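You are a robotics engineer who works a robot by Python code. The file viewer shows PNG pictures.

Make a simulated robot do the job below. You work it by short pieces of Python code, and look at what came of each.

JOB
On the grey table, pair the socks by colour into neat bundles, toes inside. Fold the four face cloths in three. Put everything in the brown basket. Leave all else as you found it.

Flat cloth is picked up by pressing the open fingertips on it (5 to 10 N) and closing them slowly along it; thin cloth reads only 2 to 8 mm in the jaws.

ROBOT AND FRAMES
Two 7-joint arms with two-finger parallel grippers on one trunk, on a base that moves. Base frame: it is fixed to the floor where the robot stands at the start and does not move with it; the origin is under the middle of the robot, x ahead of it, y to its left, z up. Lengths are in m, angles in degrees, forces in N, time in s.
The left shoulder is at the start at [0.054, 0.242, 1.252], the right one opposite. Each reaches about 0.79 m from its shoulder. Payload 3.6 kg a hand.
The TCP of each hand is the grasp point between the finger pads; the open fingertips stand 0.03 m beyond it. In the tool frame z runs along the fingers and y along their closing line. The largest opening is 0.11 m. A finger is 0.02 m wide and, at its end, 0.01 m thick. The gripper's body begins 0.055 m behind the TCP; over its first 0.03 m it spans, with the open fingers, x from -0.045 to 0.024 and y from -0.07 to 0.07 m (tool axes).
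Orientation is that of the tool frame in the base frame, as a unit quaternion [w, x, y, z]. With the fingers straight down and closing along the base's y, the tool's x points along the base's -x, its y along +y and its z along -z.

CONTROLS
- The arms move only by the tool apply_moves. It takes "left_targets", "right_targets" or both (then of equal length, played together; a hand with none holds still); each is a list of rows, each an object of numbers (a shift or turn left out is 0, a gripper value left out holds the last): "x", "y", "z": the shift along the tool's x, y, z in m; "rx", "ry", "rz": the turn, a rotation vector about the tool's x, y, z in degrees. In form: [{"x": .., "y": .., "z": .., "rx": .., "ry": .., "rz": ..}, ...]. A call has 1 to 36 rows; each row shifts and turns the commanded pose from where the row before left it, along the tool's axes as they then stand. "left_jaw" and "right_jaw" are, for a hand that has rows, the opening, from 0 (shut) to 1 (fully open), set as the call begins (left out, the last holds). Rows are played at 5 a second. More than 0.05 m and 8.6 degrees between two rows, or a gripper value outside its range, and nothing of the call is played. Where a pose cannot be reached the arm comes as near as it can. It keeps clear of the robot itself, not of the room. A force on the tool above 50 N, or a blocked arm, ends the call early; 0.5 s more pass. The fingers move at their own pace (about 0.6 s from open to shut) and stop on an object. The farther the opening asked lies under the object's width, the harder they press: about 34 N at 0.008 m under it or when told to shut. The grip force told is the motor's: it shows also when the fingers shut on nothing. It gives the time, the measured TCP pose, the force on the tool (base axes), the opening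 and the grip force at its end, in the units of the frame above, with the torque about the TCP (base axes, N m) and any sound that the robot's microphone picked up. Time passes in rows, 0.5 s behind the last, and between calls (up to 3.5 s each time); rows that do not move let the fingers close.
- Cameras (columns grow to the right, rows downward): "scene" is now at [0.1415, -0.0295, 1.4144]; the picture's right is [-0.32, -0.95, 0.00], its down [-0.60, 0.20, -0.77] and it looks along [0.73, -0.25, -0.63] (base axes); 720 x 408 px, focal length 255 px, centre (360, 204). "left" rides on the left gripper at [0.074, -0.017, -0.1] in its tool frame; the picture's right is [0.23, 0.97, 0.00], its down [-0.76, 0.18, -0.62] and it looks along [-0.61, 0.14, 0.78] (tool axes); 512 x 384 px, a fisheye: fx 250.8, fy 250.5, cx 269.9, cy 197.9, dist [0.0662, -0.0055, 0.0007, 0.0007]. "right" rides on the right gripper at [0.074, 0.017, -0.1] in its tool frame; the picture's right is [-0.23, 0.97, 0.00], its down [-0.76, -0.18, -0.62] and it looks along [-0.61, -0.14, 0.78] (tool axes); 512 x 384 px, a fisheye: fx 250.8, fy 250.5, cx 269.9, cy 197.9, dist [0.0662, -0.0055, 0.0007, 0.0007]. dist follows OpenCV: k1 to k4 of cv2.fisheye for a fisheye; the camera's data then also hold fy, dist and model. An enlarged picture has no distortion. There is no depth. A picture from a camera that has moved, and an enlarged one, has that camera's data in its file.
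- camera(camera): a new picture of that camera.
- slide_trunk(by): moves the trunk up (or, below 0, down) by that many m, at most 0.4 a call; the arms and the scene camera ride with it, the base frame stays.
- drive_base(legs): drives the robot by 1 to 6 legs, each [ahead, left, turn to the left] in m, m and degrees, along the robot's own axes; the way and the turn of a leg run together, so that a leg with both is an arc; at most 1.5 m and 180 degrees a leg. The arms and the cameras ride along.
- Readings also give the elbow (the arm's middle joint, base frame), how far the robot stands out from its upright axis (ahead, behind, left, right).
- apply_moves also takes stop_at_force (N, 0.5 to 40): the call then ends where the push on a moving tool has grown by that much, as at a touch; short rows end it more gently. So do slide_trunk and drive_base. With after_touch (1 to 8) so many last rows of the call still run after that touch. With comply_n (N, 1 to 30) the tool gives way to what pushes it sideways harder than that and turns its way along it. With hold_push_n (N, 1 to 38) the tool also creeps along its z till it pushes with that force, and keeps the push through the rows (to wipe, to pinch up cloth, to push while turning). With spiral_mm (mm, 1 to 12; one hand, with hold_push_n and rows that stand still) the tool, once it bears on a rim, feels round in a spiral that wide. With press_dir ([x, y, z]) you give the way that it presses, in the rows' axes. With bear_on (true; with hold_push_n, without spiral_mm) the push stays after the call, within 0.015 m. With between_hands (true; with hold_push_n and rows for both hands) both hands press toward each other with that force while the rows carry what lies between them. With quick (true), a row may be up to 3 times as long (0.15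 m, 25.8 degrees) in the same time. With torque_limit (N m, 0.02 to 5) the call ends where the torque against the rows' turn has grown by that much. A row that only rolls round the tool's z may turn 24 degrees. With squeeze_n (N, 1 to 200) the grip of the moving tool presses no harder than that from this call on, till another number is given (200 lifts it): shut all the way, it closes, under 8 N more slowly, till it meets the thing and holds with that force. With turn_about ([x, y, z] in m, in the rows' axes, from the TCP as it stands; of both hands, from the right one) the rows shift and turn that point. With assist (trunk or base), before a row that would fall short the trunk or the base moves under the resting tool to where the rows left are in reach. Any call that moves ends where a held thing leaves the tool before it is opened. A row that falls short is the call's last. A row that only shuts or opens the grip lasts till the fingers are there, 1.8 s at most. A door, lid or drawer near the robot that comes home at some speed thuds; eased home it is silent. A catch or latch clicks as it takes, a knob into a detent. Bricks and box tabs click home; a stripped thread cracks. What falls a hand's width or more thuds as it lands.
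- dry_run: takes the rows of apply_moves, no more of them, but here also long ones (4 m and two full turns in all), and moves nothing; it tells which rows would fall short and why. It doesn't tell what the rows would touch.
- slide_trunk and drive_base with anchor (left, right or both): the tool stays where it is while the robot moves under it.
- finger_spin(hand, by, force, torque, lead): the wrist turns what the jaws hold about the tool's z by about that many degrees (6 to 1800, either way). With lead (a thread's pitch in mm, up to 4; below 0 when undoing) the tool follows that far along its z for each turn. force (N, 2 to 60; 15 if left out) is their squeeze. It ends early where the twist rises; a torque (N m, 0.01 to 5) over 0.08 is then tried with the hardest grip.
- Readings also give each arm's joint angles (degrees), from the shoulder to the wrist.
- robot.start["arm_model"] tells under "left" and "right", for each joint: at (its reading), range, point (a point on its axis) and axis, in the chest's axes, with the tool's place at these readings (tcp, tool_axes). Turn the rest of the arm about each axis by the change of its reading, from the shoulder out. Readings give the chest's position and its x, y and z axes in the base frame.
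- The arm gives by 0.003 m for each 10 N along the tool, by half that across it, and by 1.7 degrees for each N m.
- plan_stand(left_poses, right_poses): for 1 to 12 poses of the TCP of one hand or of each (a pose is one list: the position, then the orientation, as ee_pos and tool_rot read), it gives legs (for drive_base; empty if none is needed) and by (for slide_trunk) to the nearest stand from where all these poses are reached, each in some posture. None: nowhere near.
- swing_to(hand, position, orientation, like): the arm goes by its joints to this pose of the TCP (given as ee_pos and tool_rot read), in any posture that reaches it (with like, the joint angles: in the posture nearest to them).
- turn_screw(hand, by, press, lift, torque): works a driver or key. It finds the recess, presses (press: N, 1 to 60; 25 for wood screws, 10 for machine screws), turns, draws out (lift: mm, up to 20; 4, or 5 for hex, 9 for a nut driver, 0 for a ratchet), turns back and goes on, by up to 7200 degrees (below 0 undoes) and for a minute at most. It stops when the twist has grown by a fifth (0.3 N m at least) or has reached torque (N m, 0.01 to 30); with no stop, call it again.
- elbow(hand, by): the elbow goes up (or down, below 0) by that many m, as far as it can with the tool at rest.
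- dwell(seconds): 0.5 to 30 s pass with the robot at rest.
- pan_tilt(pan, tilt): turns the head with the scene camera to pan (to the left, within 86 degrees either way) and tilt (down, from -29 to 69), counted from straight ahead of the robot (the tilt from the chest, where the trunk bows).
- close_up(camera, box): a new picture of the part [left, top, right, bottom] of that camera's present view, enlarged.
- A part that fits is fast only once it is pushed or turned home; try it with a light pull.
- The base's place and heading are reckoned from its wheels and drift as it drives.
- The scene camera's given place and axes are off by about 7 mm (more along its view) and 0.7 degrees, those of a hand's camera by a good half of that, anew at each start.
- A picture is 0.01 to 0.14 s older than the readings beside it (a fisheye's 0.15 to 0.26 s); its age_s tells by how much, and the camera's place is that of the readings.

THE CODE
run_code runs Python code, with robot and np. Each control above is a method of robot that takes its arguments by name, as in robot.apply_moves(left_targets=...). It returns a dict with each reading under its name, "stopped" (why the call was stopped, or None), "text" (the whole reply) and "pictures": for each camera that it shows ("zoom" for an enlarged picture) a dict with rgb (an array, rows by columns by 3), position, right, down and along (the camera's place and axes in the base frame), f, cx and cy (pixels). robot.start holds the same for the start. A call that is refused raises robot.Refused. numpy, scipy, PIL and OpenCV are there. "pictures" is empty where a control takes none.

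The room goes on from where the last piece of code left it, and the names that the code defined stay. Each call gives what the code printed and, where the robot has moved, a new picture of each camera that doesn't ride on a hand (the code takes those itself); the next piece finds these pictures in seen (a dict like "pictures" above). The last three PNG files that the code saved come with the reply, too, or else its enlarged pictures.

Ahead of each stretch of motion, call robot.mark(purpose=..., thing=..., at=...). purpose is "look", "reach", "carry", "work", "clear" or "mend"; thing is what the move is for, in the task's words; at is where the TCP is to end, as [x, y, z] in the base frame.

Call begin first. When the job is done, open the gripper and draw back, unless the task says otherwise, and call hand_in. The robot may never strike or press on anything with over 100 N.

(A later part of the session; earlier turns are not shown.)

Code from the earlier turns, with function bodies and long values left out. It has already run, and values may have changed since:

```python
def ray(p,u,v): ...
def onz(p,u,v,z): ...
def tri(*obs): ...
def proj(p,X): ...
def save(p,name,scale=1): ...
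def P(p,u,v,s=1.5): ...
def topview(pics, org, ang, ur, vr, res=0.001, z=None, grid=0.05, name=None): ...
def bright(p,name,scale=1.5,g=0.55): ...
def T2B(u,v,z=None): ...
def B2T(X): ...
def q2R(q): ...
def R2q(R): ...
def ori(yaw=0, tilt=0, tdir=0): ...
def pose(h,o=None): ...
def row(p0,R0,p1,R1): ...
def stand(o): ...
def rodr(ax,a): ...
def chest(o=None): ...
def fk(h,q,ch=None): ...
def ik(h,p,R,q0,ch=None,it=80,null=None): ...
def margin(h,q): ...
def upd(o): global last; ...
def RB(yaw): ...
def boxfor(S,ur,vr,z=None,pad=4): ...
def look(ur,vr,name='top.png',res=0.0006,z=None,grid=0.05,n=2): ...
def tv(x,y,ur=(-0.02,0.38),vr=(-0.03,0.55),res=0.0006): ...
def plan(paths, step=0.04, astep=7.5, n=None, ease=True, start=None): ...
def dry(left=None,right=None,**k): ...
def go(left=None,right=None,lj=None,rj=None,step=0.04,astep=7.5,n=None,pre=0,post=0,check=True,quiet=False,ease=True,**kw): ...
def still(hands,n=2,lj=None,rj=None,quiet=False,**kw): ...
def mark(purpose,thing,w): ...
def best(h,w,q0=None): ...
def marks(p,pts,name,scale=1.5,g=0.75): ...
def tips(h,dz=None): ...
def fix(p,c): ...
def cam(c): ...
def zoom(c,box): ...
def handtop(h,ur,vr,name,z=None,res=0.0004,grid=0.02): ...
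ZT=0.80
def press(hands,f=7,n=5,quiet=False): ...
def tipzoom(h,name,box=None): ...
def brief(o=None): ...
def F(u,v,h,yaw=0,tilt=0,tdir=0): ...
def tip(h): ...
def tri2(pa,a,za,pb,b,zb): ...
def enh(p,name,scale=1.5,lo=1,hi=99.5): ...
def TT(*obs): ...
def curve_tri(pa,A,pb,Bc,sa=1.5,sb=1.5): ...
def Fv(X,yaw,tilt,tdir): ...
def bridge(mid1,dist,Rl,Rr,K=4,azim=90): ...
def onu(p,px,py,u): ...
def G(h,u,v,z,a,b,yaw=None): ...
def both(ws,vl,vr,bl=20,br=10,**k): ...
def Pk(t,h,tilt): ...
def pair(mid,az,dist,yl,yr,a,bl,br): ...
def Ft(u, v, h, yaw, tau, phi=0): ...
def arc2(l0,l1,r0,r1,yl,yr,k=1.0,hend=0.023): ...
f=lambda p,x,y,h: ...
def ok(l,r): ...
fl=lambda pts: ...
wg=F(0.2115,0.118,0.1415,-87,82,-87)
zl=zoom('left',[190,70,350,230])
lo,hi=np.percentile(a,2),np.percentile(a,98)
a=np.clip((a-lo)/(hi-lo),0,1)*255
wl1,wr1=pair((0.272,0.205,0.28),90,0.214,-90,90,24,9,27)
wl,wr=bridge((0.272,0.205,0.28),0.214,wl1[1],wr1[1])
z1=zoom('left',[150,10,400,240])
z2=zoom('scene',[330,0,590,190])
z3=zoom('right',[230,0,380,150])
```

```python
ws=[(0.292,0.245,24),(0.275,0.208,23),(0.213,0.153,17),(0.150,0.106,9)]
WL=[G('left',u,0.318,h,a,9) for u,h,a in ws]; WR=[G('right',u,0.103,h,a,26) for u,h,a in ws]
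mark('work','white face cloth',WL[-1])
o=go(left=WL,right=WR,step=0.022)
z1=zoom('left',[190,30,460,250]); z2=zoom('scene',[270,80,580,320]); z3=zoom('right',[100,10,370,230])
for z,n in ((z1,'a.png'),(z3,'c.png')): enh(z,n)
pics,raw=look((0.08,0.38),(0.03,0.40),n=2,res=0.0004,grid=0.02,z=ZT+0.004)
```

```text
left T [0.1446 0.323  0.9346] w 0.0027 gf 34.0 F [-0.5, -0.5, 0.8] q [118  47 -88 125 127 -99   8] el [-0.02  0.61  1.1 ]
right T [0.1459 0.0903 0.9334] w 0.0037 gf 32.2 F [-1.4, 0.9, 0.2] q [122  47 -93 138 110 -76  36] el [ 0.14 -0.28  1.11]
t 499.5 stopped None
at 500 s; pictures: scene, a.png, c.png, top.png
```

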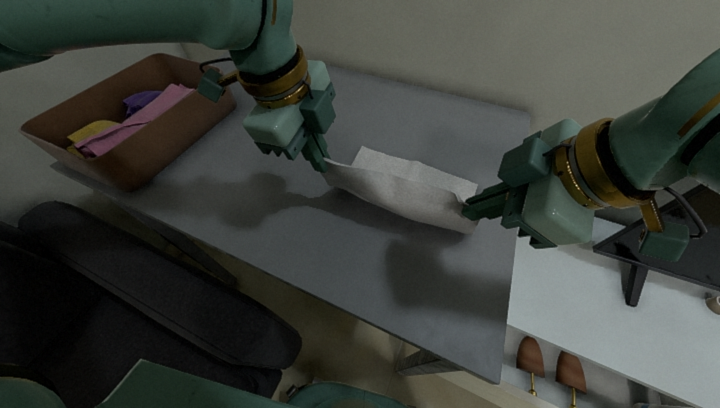

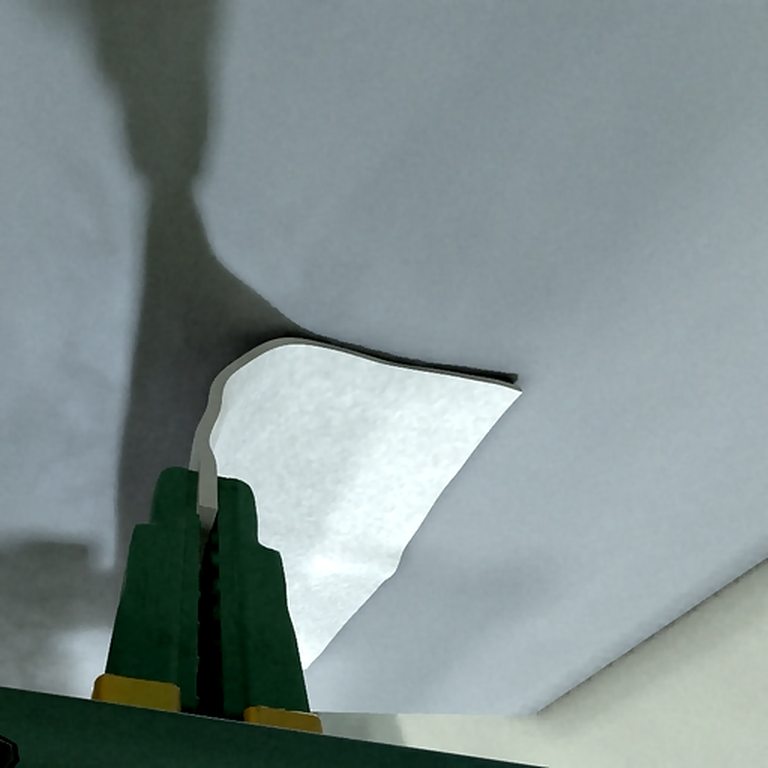

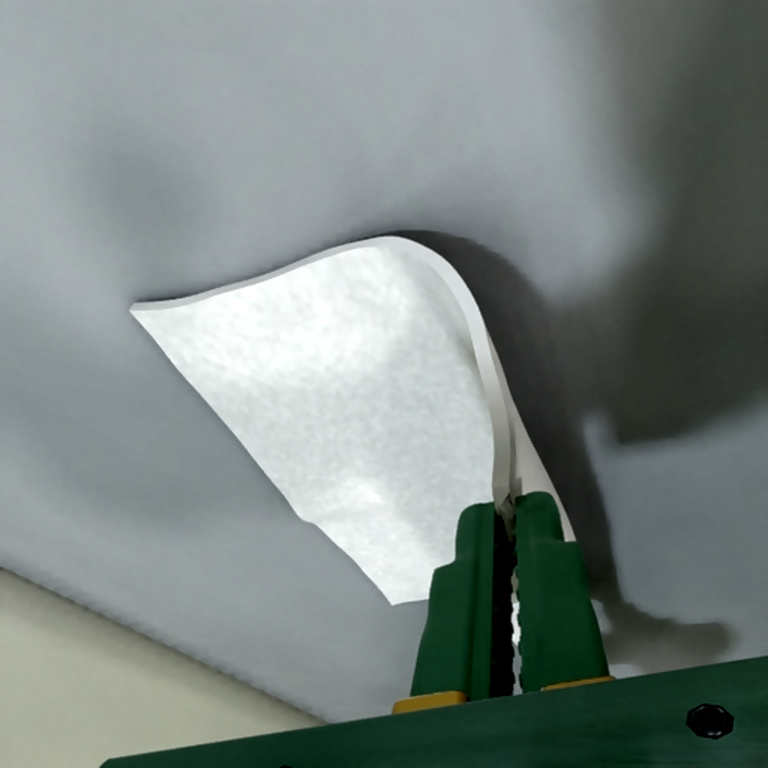

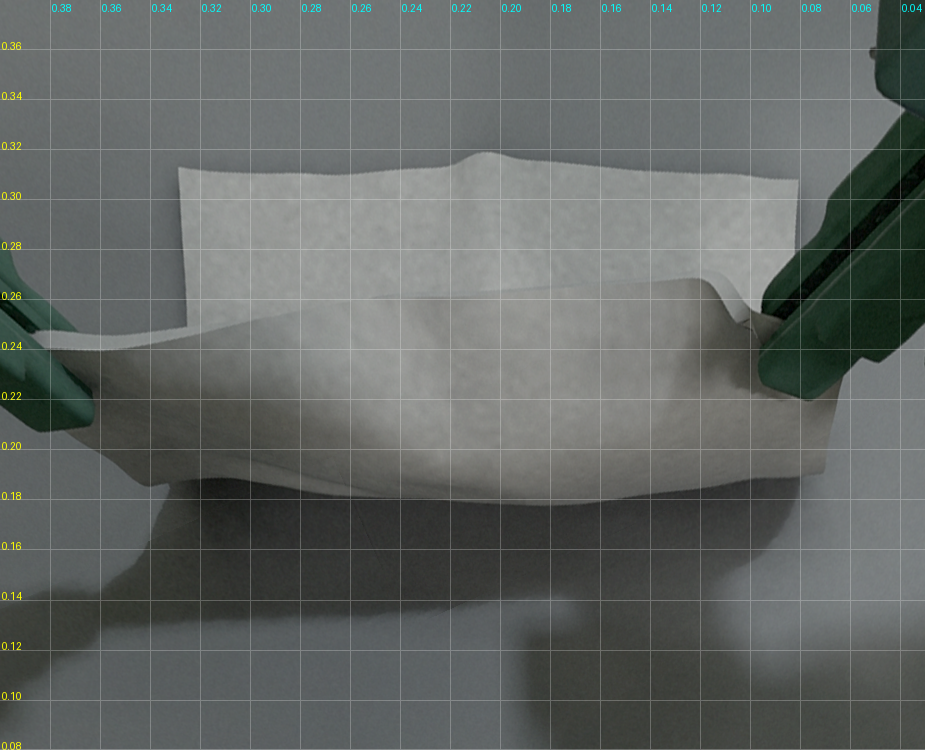

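```python
WL=[G('left',0.132,0.3175,0.073,0,9,-90),G('left',0.145,0.317,0.062,-9,9,-90),G('left',0.168,0.3165,0.046,-19,9,-90),G('left',0.186,0.316,0.024,-28,9,-90)]
WR=[G('right',0.128,0.102,0.073,0,23,90),G('right',0.141,0.1015,0.062,-9,21,90),G('right',0.164,0.101,0.046,-18,19,90),G('right',0.182,0.1005,0.024,-27,18,90)]
mark('work','white face cloth',WL[-1])
o=go(left=WL,right=WR,step=0.018)
z1=zoom('left',[130,30,400,250]); z3=zoom('right',[130,30,400,250])
for z,n in ((z1,'a.png'),(z3,'c.png')): enh(z,n)
pics,raw=look((0.08,0.36),(0.03,0.40),n=2,res=0.0004,grid=0.02,z=ZT+0.008)
```

```text
left T [0.2006 0.3193 0.8504] w 0.0027 gf 33.9 F [0.3, 0.3, -1.2] q [ 110   26 -100   80  160 -119   -7] el [0.06 0.52 1.06]
right T [0.1944 0.0929 0.8489] w 0.0037 gf 31.9 F [-1.0, 0.7, -0.2] q [108  37 -98 101 146 -88   5] el [ 0.17 -0.23  1.05]
t 501.6 stopped None
at 502 s; pictures: scene, a.png, c.png, top.png
```

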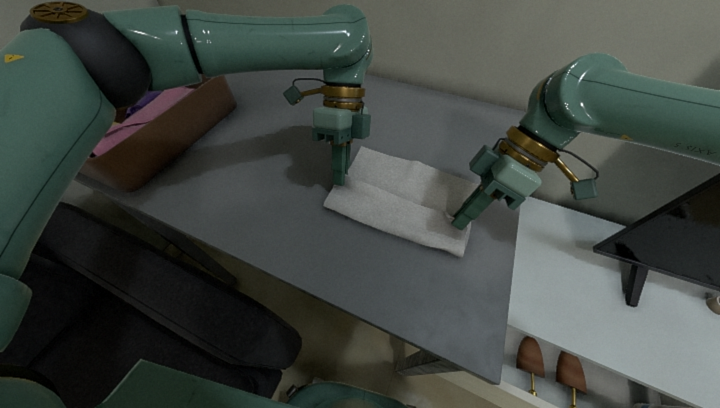

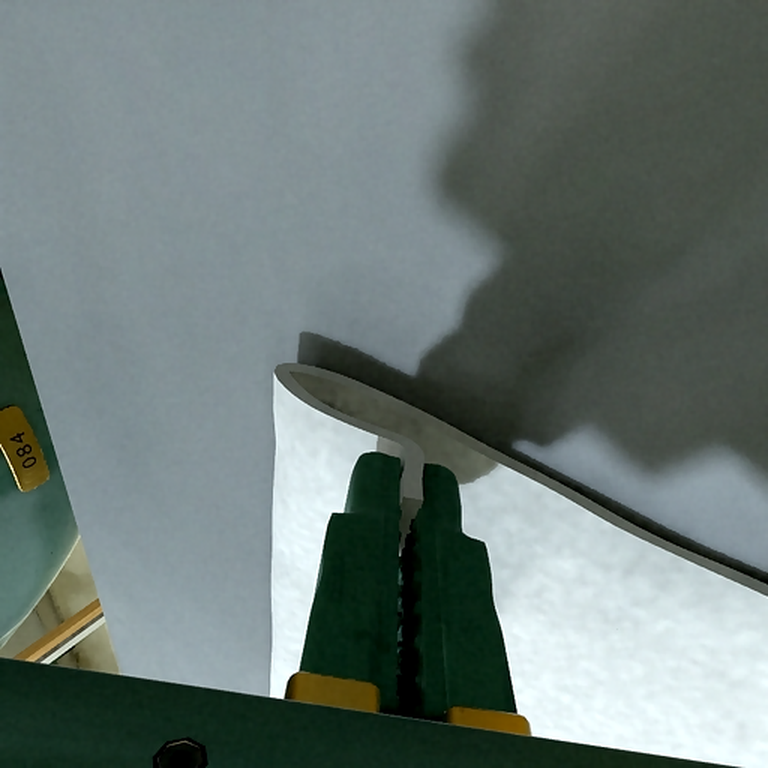

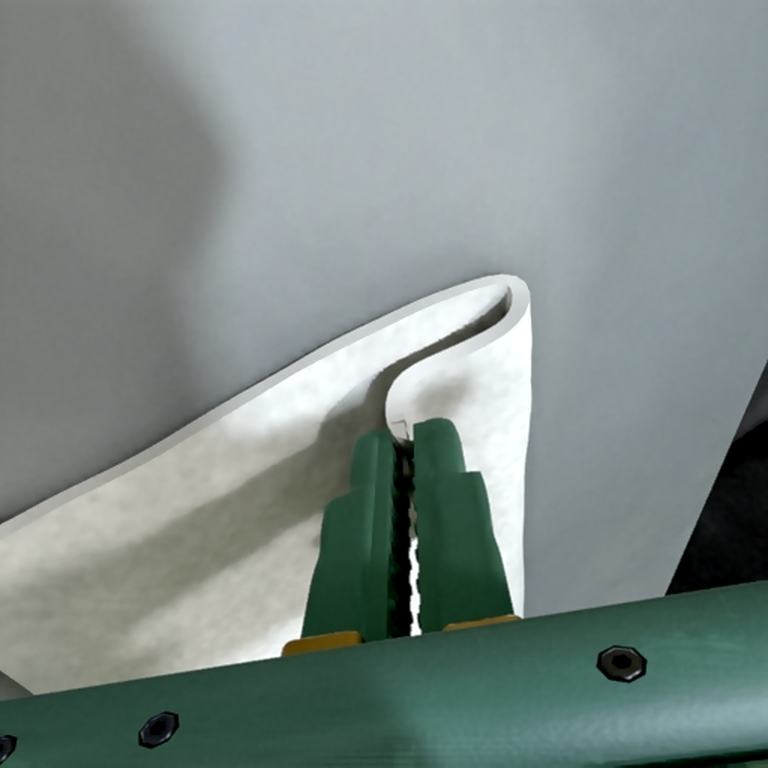

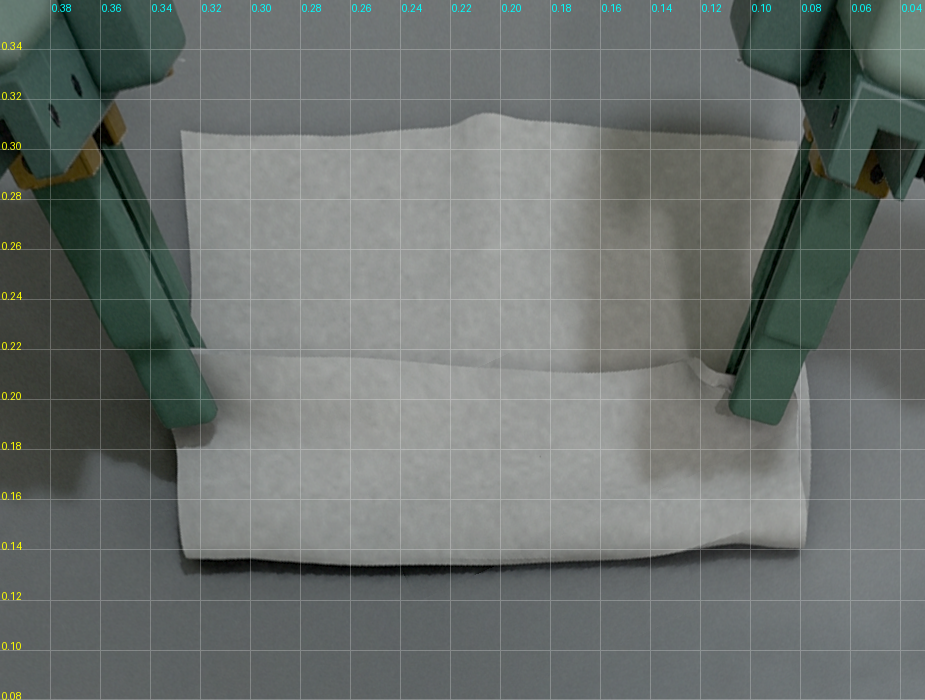

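```python
mark('clear','white face cloth',G('left',0.215,0.315,0.05,-20,6,-90))
still(['left','right'],n=2,lj=0.03,rj=0.03,quiet=True)
WL=[G('left',0.213,0.315,0.044,-22,7,-90),G('left',0.258,0.313,0.056,-10,3,-90),G('left',0.296,0.312,0.036,0,0,-90)]
WR=[G('right',0.209,0.100,0.044,-21,13,90),G('right',0.254,0.098,0.056,-10,6,90),G('right',0.292,0.096,0.036,0,0,90)]
mark('reach','white face cloth',G('left',0.298,0.312,0.003,0,0,-90))
o=go(left=WL,right=WR,step=0.025)
_=handtop('left',(0.18,0.35),(0.24,0.38),'a.png',z=ZT+0.004); _=handtop('right',(0.18,0.35),(0.03,0.17),'b.png',z=ZT+0.004)
pics,raw=look((0.08,0.36),(0.03,0.40),n=2,res=0.0004,grid=0.02,z=ZT+0.008)
```

```text
left T [0.2967 0.3127 0.8657] w 0.0296 gf 0.0 F [-0.2, -0.3, 0.1] q [ 110   21  -94   77  128 -107  -11] el [0.07 0.5  1.06]
right T [0.2928 0.0956 0.8655] w 0.0299 gf 0.0 F [-0.8, 0.7, -0.5] q [ 119   26 -105   91  130  -96   13] el [ 0.19 -0.17  1.1 ]
t 504.2 stopped None
at 504 s; pictures: scene, a.png, b.png, top.png
```

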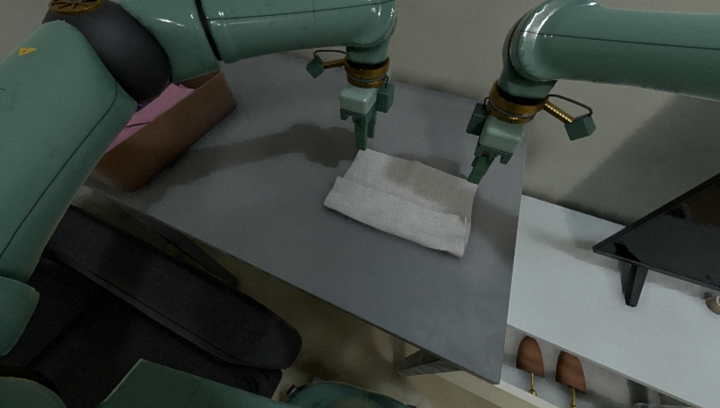

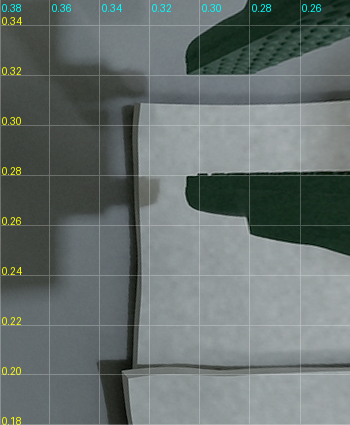

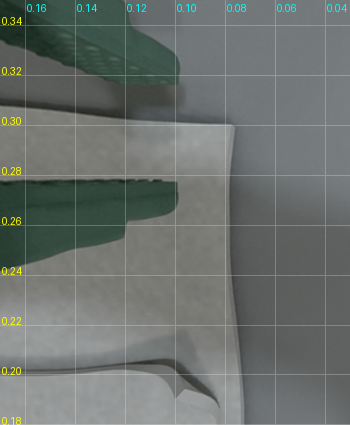

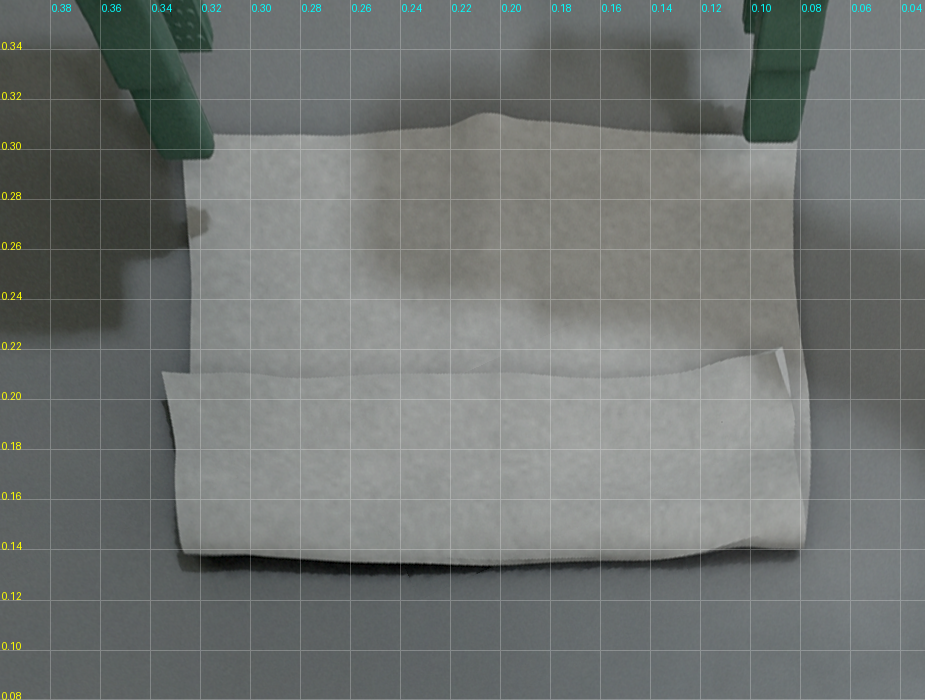

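```python
z3=zoom('right',[290,70,450,210]); enh(z3,'c.png')
z2=zoom('scene',[425,195,495,265]); enh(z2,'b.png')
```

```text
at 504 s; pictures: c.png, b.png
```

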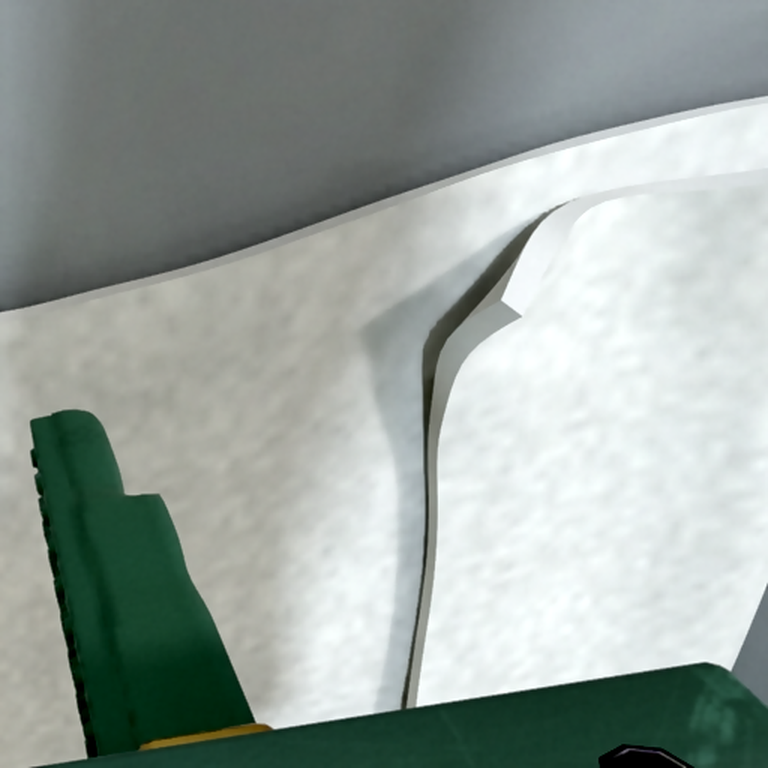

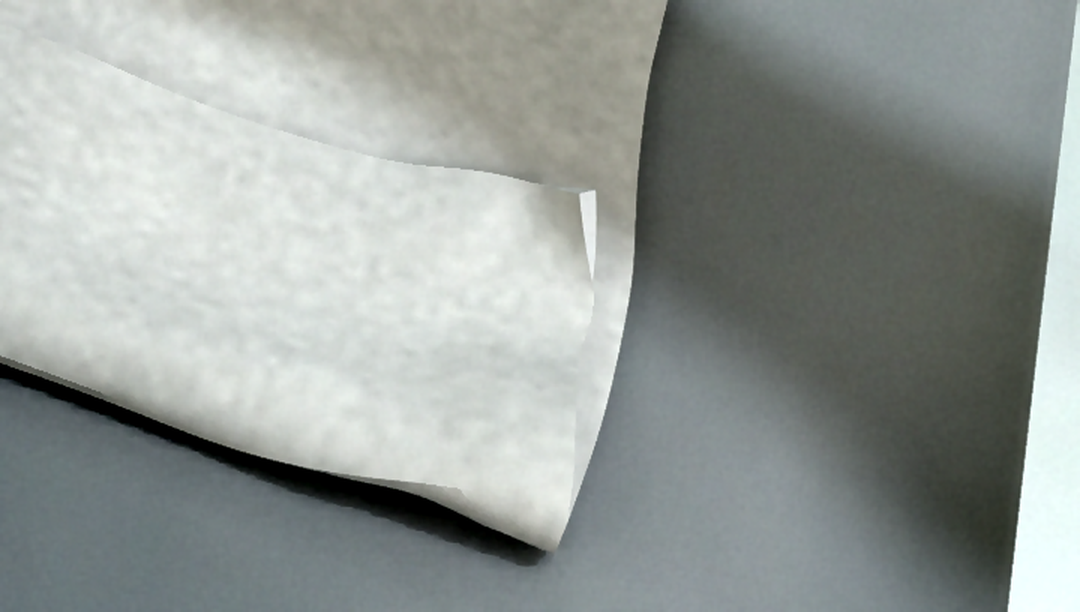

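```python
o=go(left=[G('left',0.300,0.310,0.013,0,0,-90)],right=[G('right',0.292,0.093,0.012,0,0,90)],step=0.015,quiet=True)
press(['left','right'],7,n=4,quiet=True)
still(['left','right'],n=4,lj=0,rj=0,hold_push_n=7,squeeze_n=30)
z1=zoom('left',[150,70,370,250]); z3=zoom('right',[170,70,400,250])
enh(z1,'a.png'); enh(z3,'c.png')
pics,raw=look((0.08,0.36),(0.03,0.40),n=2,res=0.0004,grid=0.02,z=ZT+0.008)
```

```text
left T [0.2992 0.3093 0.8356] w 0.0027 gf 34.1 F [0.3, -1.7, 7.1] q [ 107   20  -94   76  123 -104  -12] el [0.08 0.49 1.05]
right T [0.2906 0.0931 0.8331] w 0.0034 gf 34.1 F [-1.2, 2.1, 5.8] q [ 115   26 -106   92  125  -93   12] el [ 0.19 -0.17  1.08]
t 508.0 stopped None
at 508 s; pictures: scene, a.png, c.png, top.png
```

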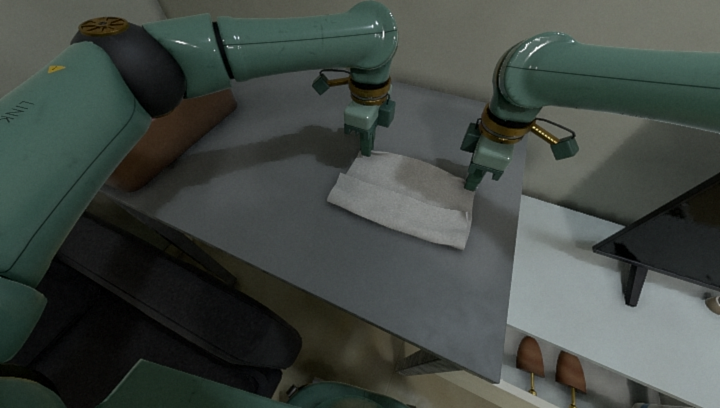

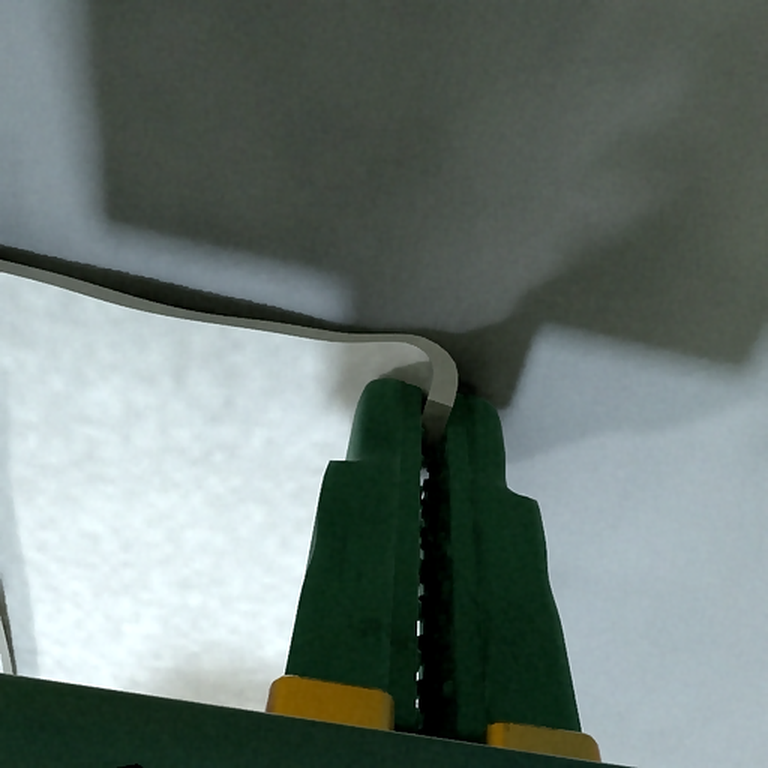

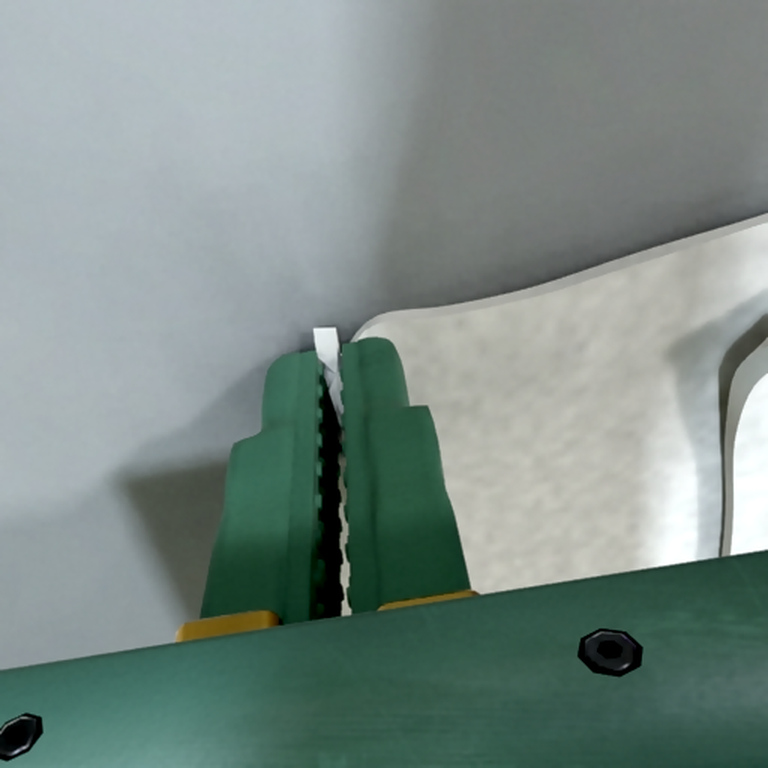

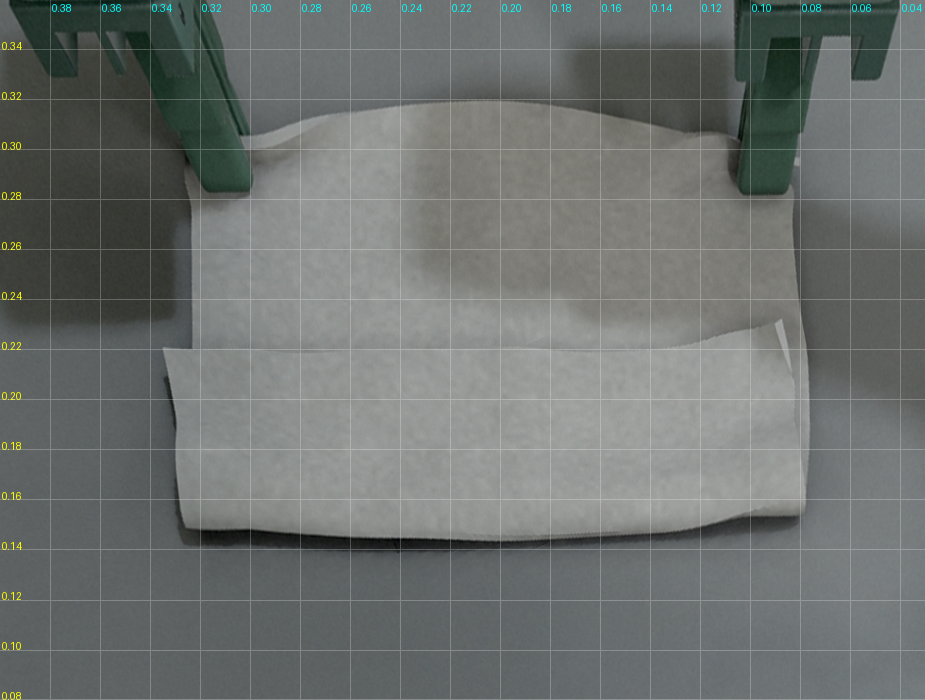

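```python
WL,WR=arc2((0.299,0.3095),(0.168,0.3115),(0.2906,0.093),(0.174,0.094),-90,90,k=0.86,hend=0.024)
mark('work','white face cloth',WL[-1])
o=go(left=WL,right=WR,step=0.018)
z1=zoom('left',[130,30,400,250]); z3=zoom('right',[130,30,400,250])
for z,n in ((z1,'a.png'),(z3,'c.png')): enh(z,n)
_,raw=look((0.10,0.30),(0.04,0.36),n=2,res=0.0004,grid=0.02,z=ZT+0.012)
```

```text
left T [0.1572 0.3117 0.8482] w 0.0027 gf 34.7 F [-0.1, -1.1, 1.5] q [109  42 -98 132  94 -97  22] el [0.01 0.59 1.06]
right T [0.1635 0.0931 0.8487] w 0.0031 gf 33.6 F [-1.0, 0.6, -0.6] q [ 127   22 -114  132  101  -92   59] el [ 0.18 -0.16  1.14]
t 510.7 stopped None
at 511 s; pictures: scene, a.png, c.png, top.png
```

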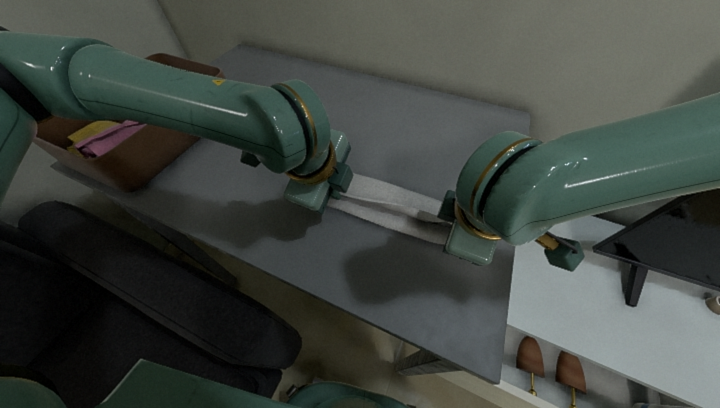

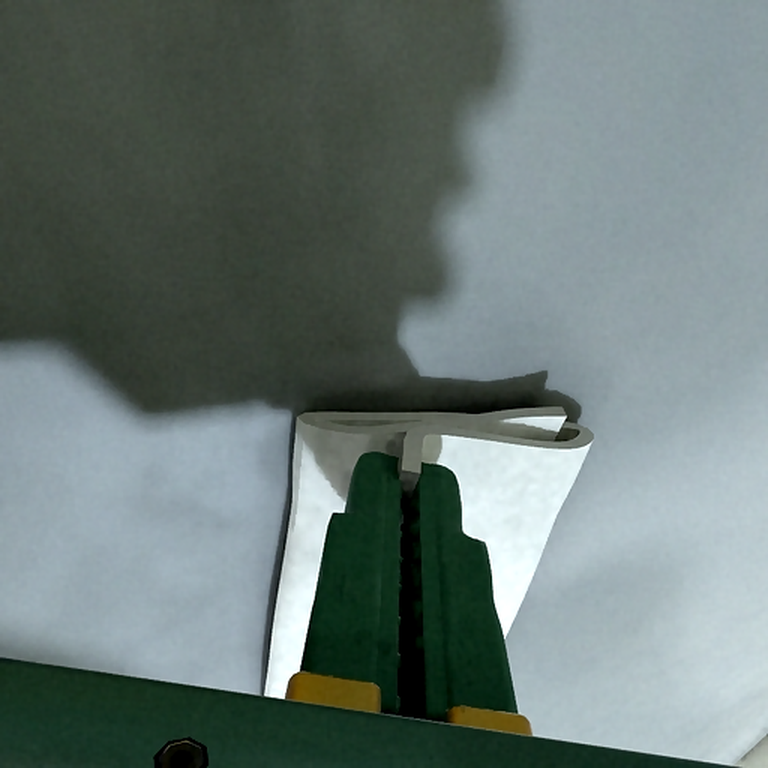

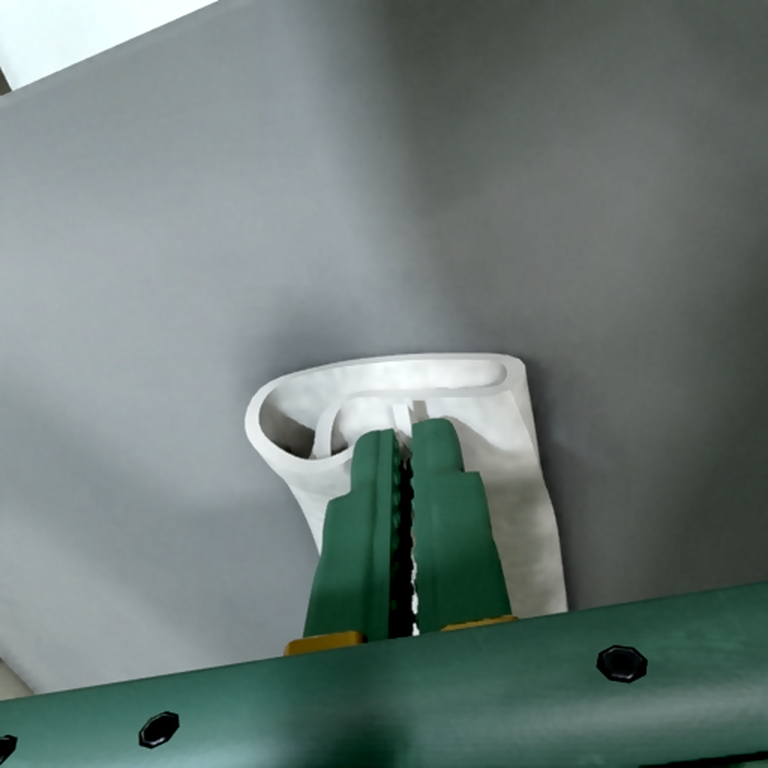

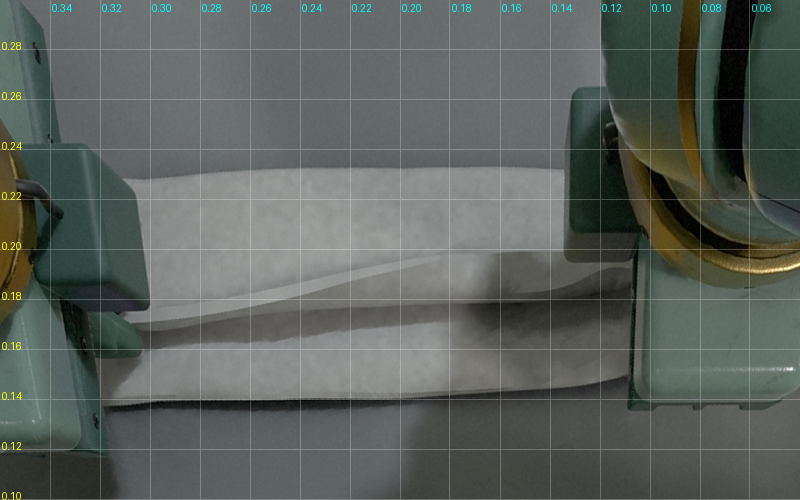

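```python
o=go(left=[G('left',0.160,0.3115,0.023,22,0,-90)],right=[G('right',0.168,0.094,0.023,22,0,90)],n=1,quiet=True)
mark('clear','white face cloth',G('left',0.13,0.31,0.052,10,0,-90))
still(['left','right'],n=2,lj=0.028,rj=0.028,quiet=True)
WL=[G('left',0.144,0.311,0.033,17,0,-90),G('left',0.130,0.309,0.052,10,0,-90)]
WR=[G('right',0.148,0.094,0.030,17,0,90),G('right',0.128,0.093,0.050,10,2,90)]
o=go(left=WL,right=WR,step=0.016,quiet=True)
z1=zoom('left',[130,30,430,250]); z3=zoom('right',[100,30,400,250])
enh(z1,'a.png'); enh(z3,'c.png')
```

```text
at 513 s; pictures: scene, a.png, c.png
```

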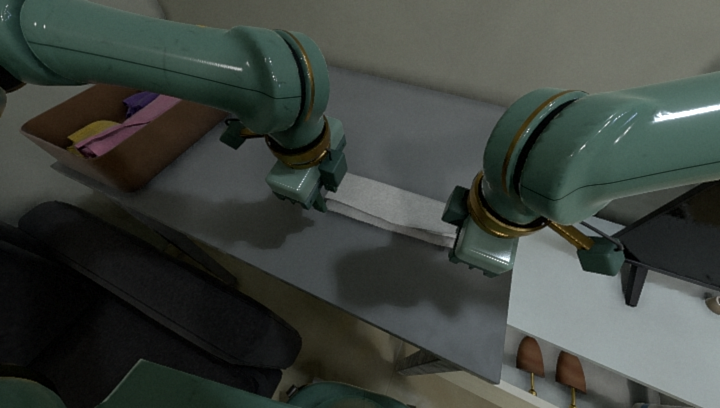

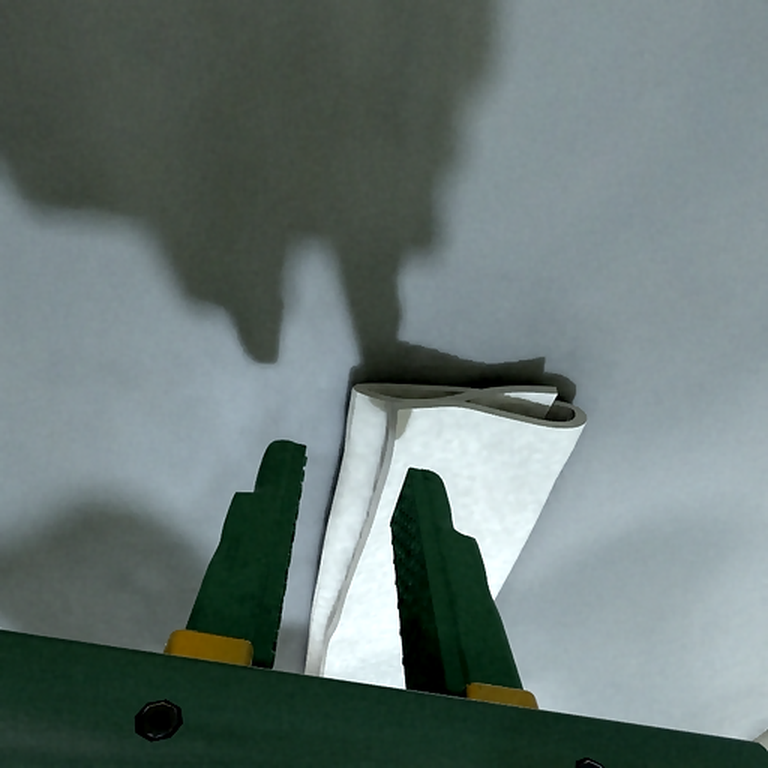

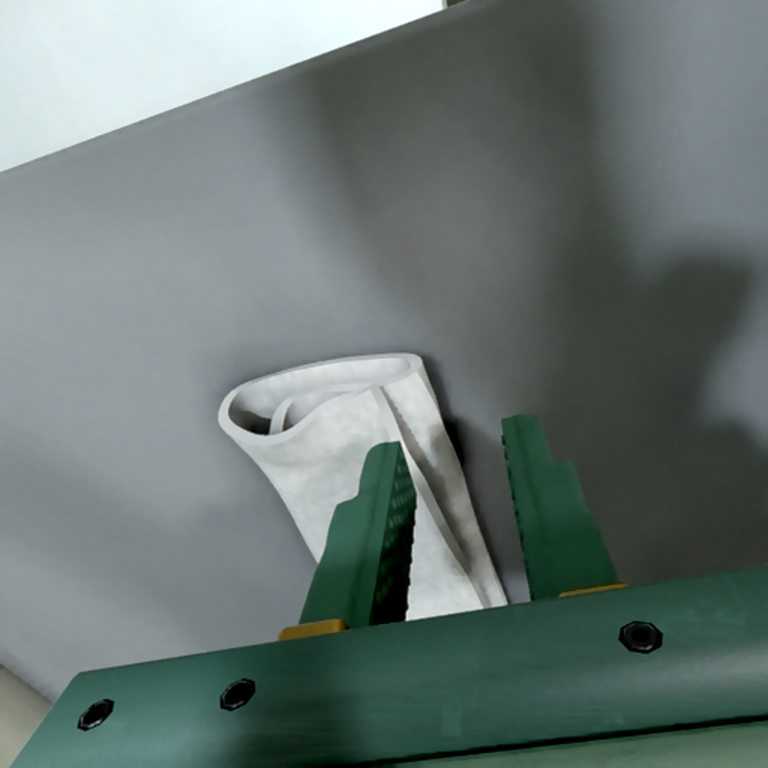

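```python
mark('work','white face cloth',G('right',0.208,0.092,0.012,0,0,90))
o=go(left=[G('left',0.155,0.30,0.060,5,0,-90),G('left',0.181,0.291,0.042,0,0,-90)],right=[G('right',0.168,0.092,0.062,5,1,90),G('right',0.206,0.091,0.040,0,0,90)],lj=0.106,rj=0.005,step=0.025,quiet=True)
o=go(right=[G('right',0.208,0.091,0.008,0,0,90)],step=0.008,ease=False,stop_at_force=4)
z3=zoom('right',[150,60,400,260]); enh(z3,'c.png')
_=handtop('left',(0.10,0.26),(0.20,0.36),'a.png',z=ZT+0.010)
```

```text
left T [0.1812 0.2907 0.8713] w 0.1057 gf 0.0 F [-0.1, -0.3, 0.4] q [ 115   31  -97  110  127 -103   10] el [0.04 0.54 1.08]
right T [0.2082 0.0915 0.8405] w 0.0044 gf 0.1 F [-1.0, 0.8, 3.0] q [ 119   29 -108  112  122  -90   28] el [ 0.18 -0.19  1.1 ]
t 516.9 stopped stopped in row 4 (right hand): the force on the tool changed by as much as was asked; the commanded pose now lies on the row's line, as far along as the tool got
at 517 s; pictures: scene, c.png, a.png
```

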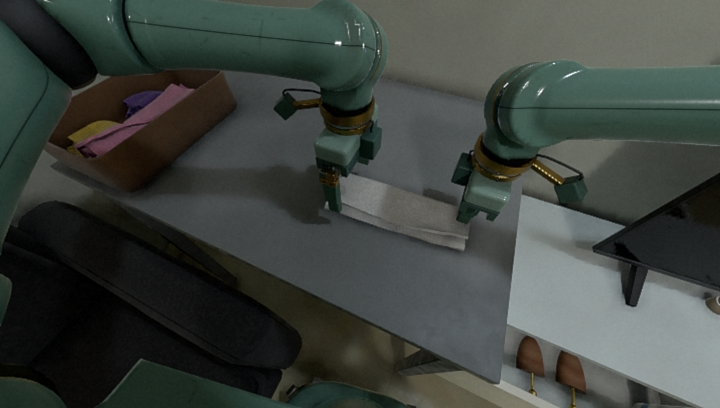

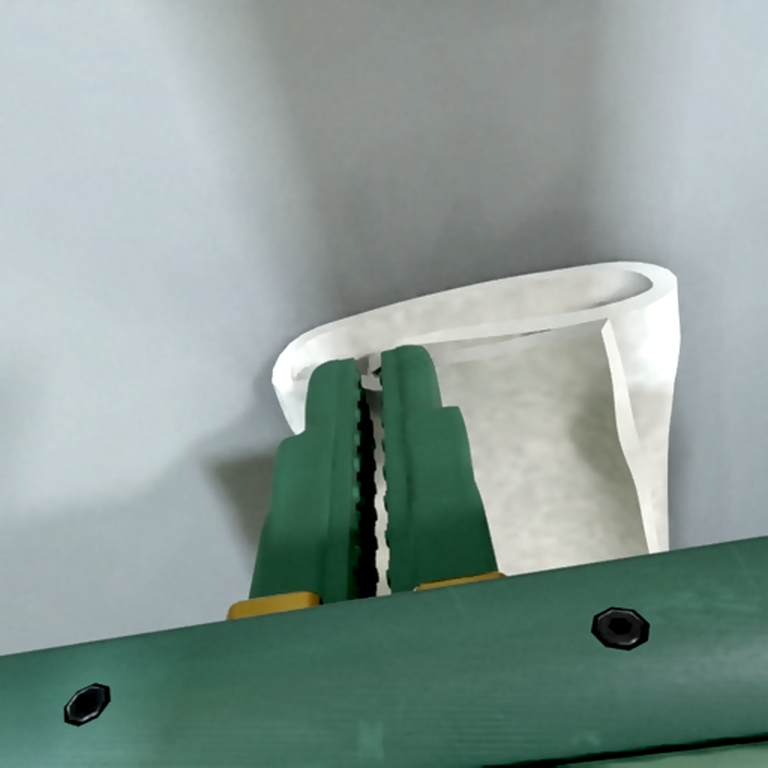

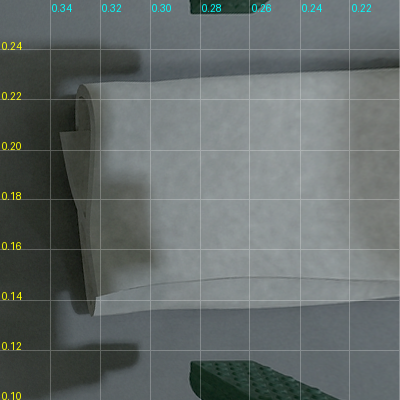

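```python
mark('reach','white face cloth',G('left',0.182,0.291,0.003,0,0,-89))
o=go(right=[G('right',0.208,0.089,0.05,0,0,90)],left=[G('left',0.182,0.291,0.03,0,0,-89)],step=0.025,quiet=True)
o=go(right=[G('right',0.215,0.05,0.11,6,6,80),G('right',0.23,0.0,0.15,10,10,70)],left=[G('left',0.182,0.291,0.015,0,0,-89),G('left',0.182,0.291,0.003,0,0,-89)],rj=0.08,step=0.035,post=1,quiet=True)
_,raw=look((0.10,0.30),(0.04,0.36),n=2,res=0.0004,grid=0.02,z=ZT+0.012)
z2=zoom('scene',[400,180,500,270]); enh(z2,'b.png')
brief()
```

```text
left T [0.1829 0.2912 0.8328] w 0.1057 gf 0.0 F [0.2, -0.2, -0.2] q [110  31 -98 109 121 -99   9] el [0.04 0.54 1.06]
right T [ 0.2248 -0.0052  0.9791] w 0.0802 gf 0.1 F [-0.9, 0.9, -0.6] q [ 138   54 -103  123  132  -94   37] el [ 0.1  -0.31  1.15]
t 519.1 stopped None
at 519 s; pictures: scene, top.png, b.png
```

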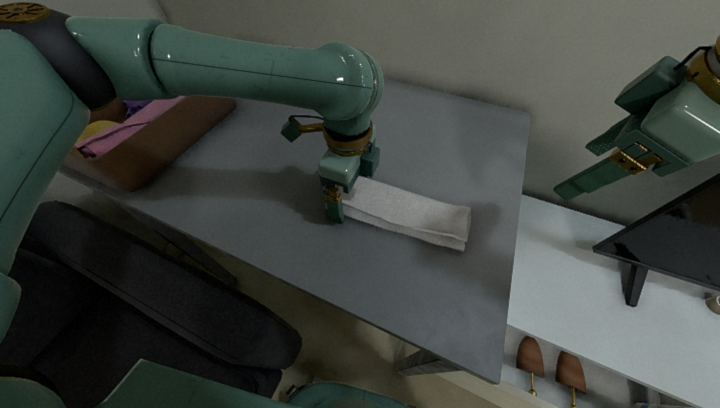

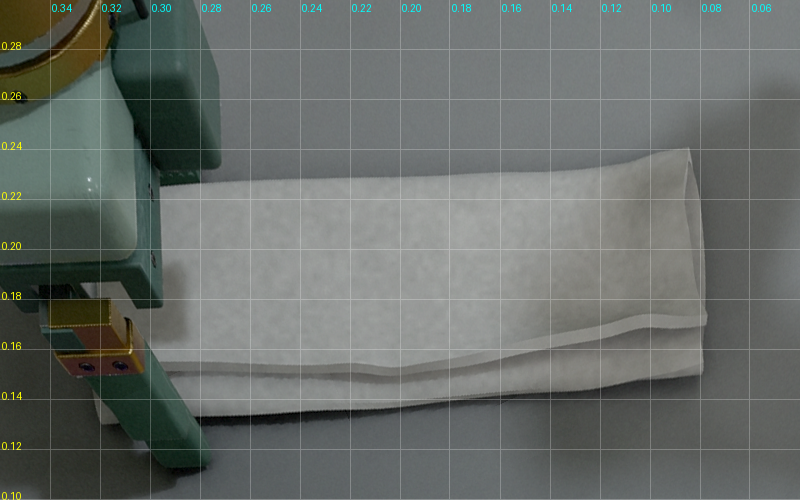

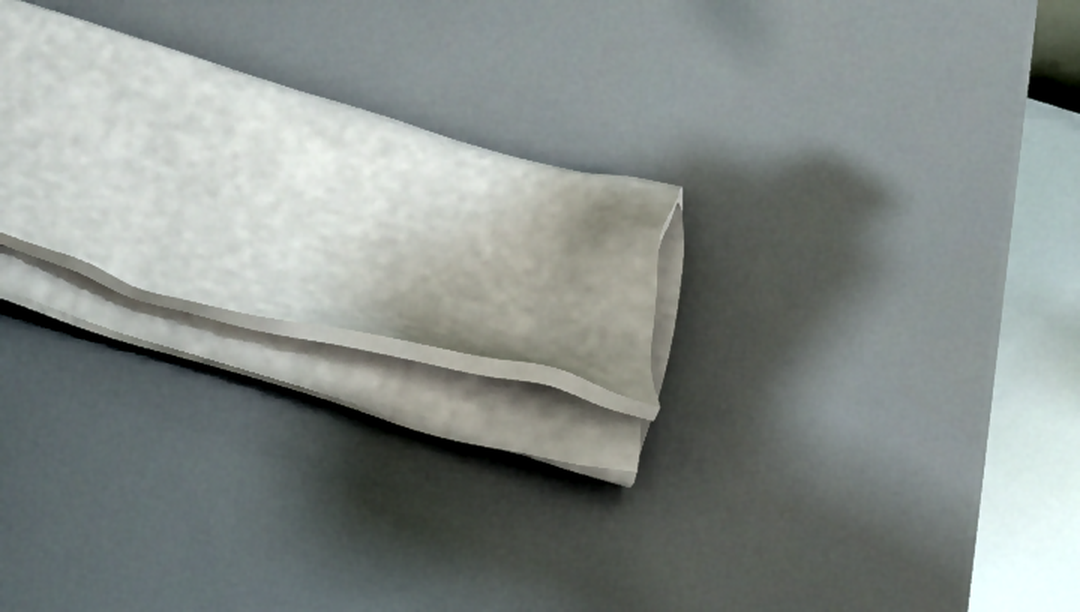

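```python
still(['left'],n=6,lj=0.022,squeeze_n=10)
z1=zoom('left',[150,60,400,270]); enh(z1,'b.png')
z2=zoom('scene',[270,120,500,280]); enh(z2,'a.png')
```

```text
left T [0.1825 0.291  0.8335] w 0.0214 gf 3.0 F [0.0, -0.3, 1.4] q [110  31 -98 109 121 -99   9] el [0.04 0.54 1.06]
right T [ 0.2248 -0.0051  0.9789] w 0.0802 gf 0.0 F [-1.0, 1.0, -0.3] q [ 138   54 -103  123  132  -94   37] el [ 0.1  -0.31  1.15]
t 525.3 stopped None
at 525 s; pictures: scene, b.png, a.png
```

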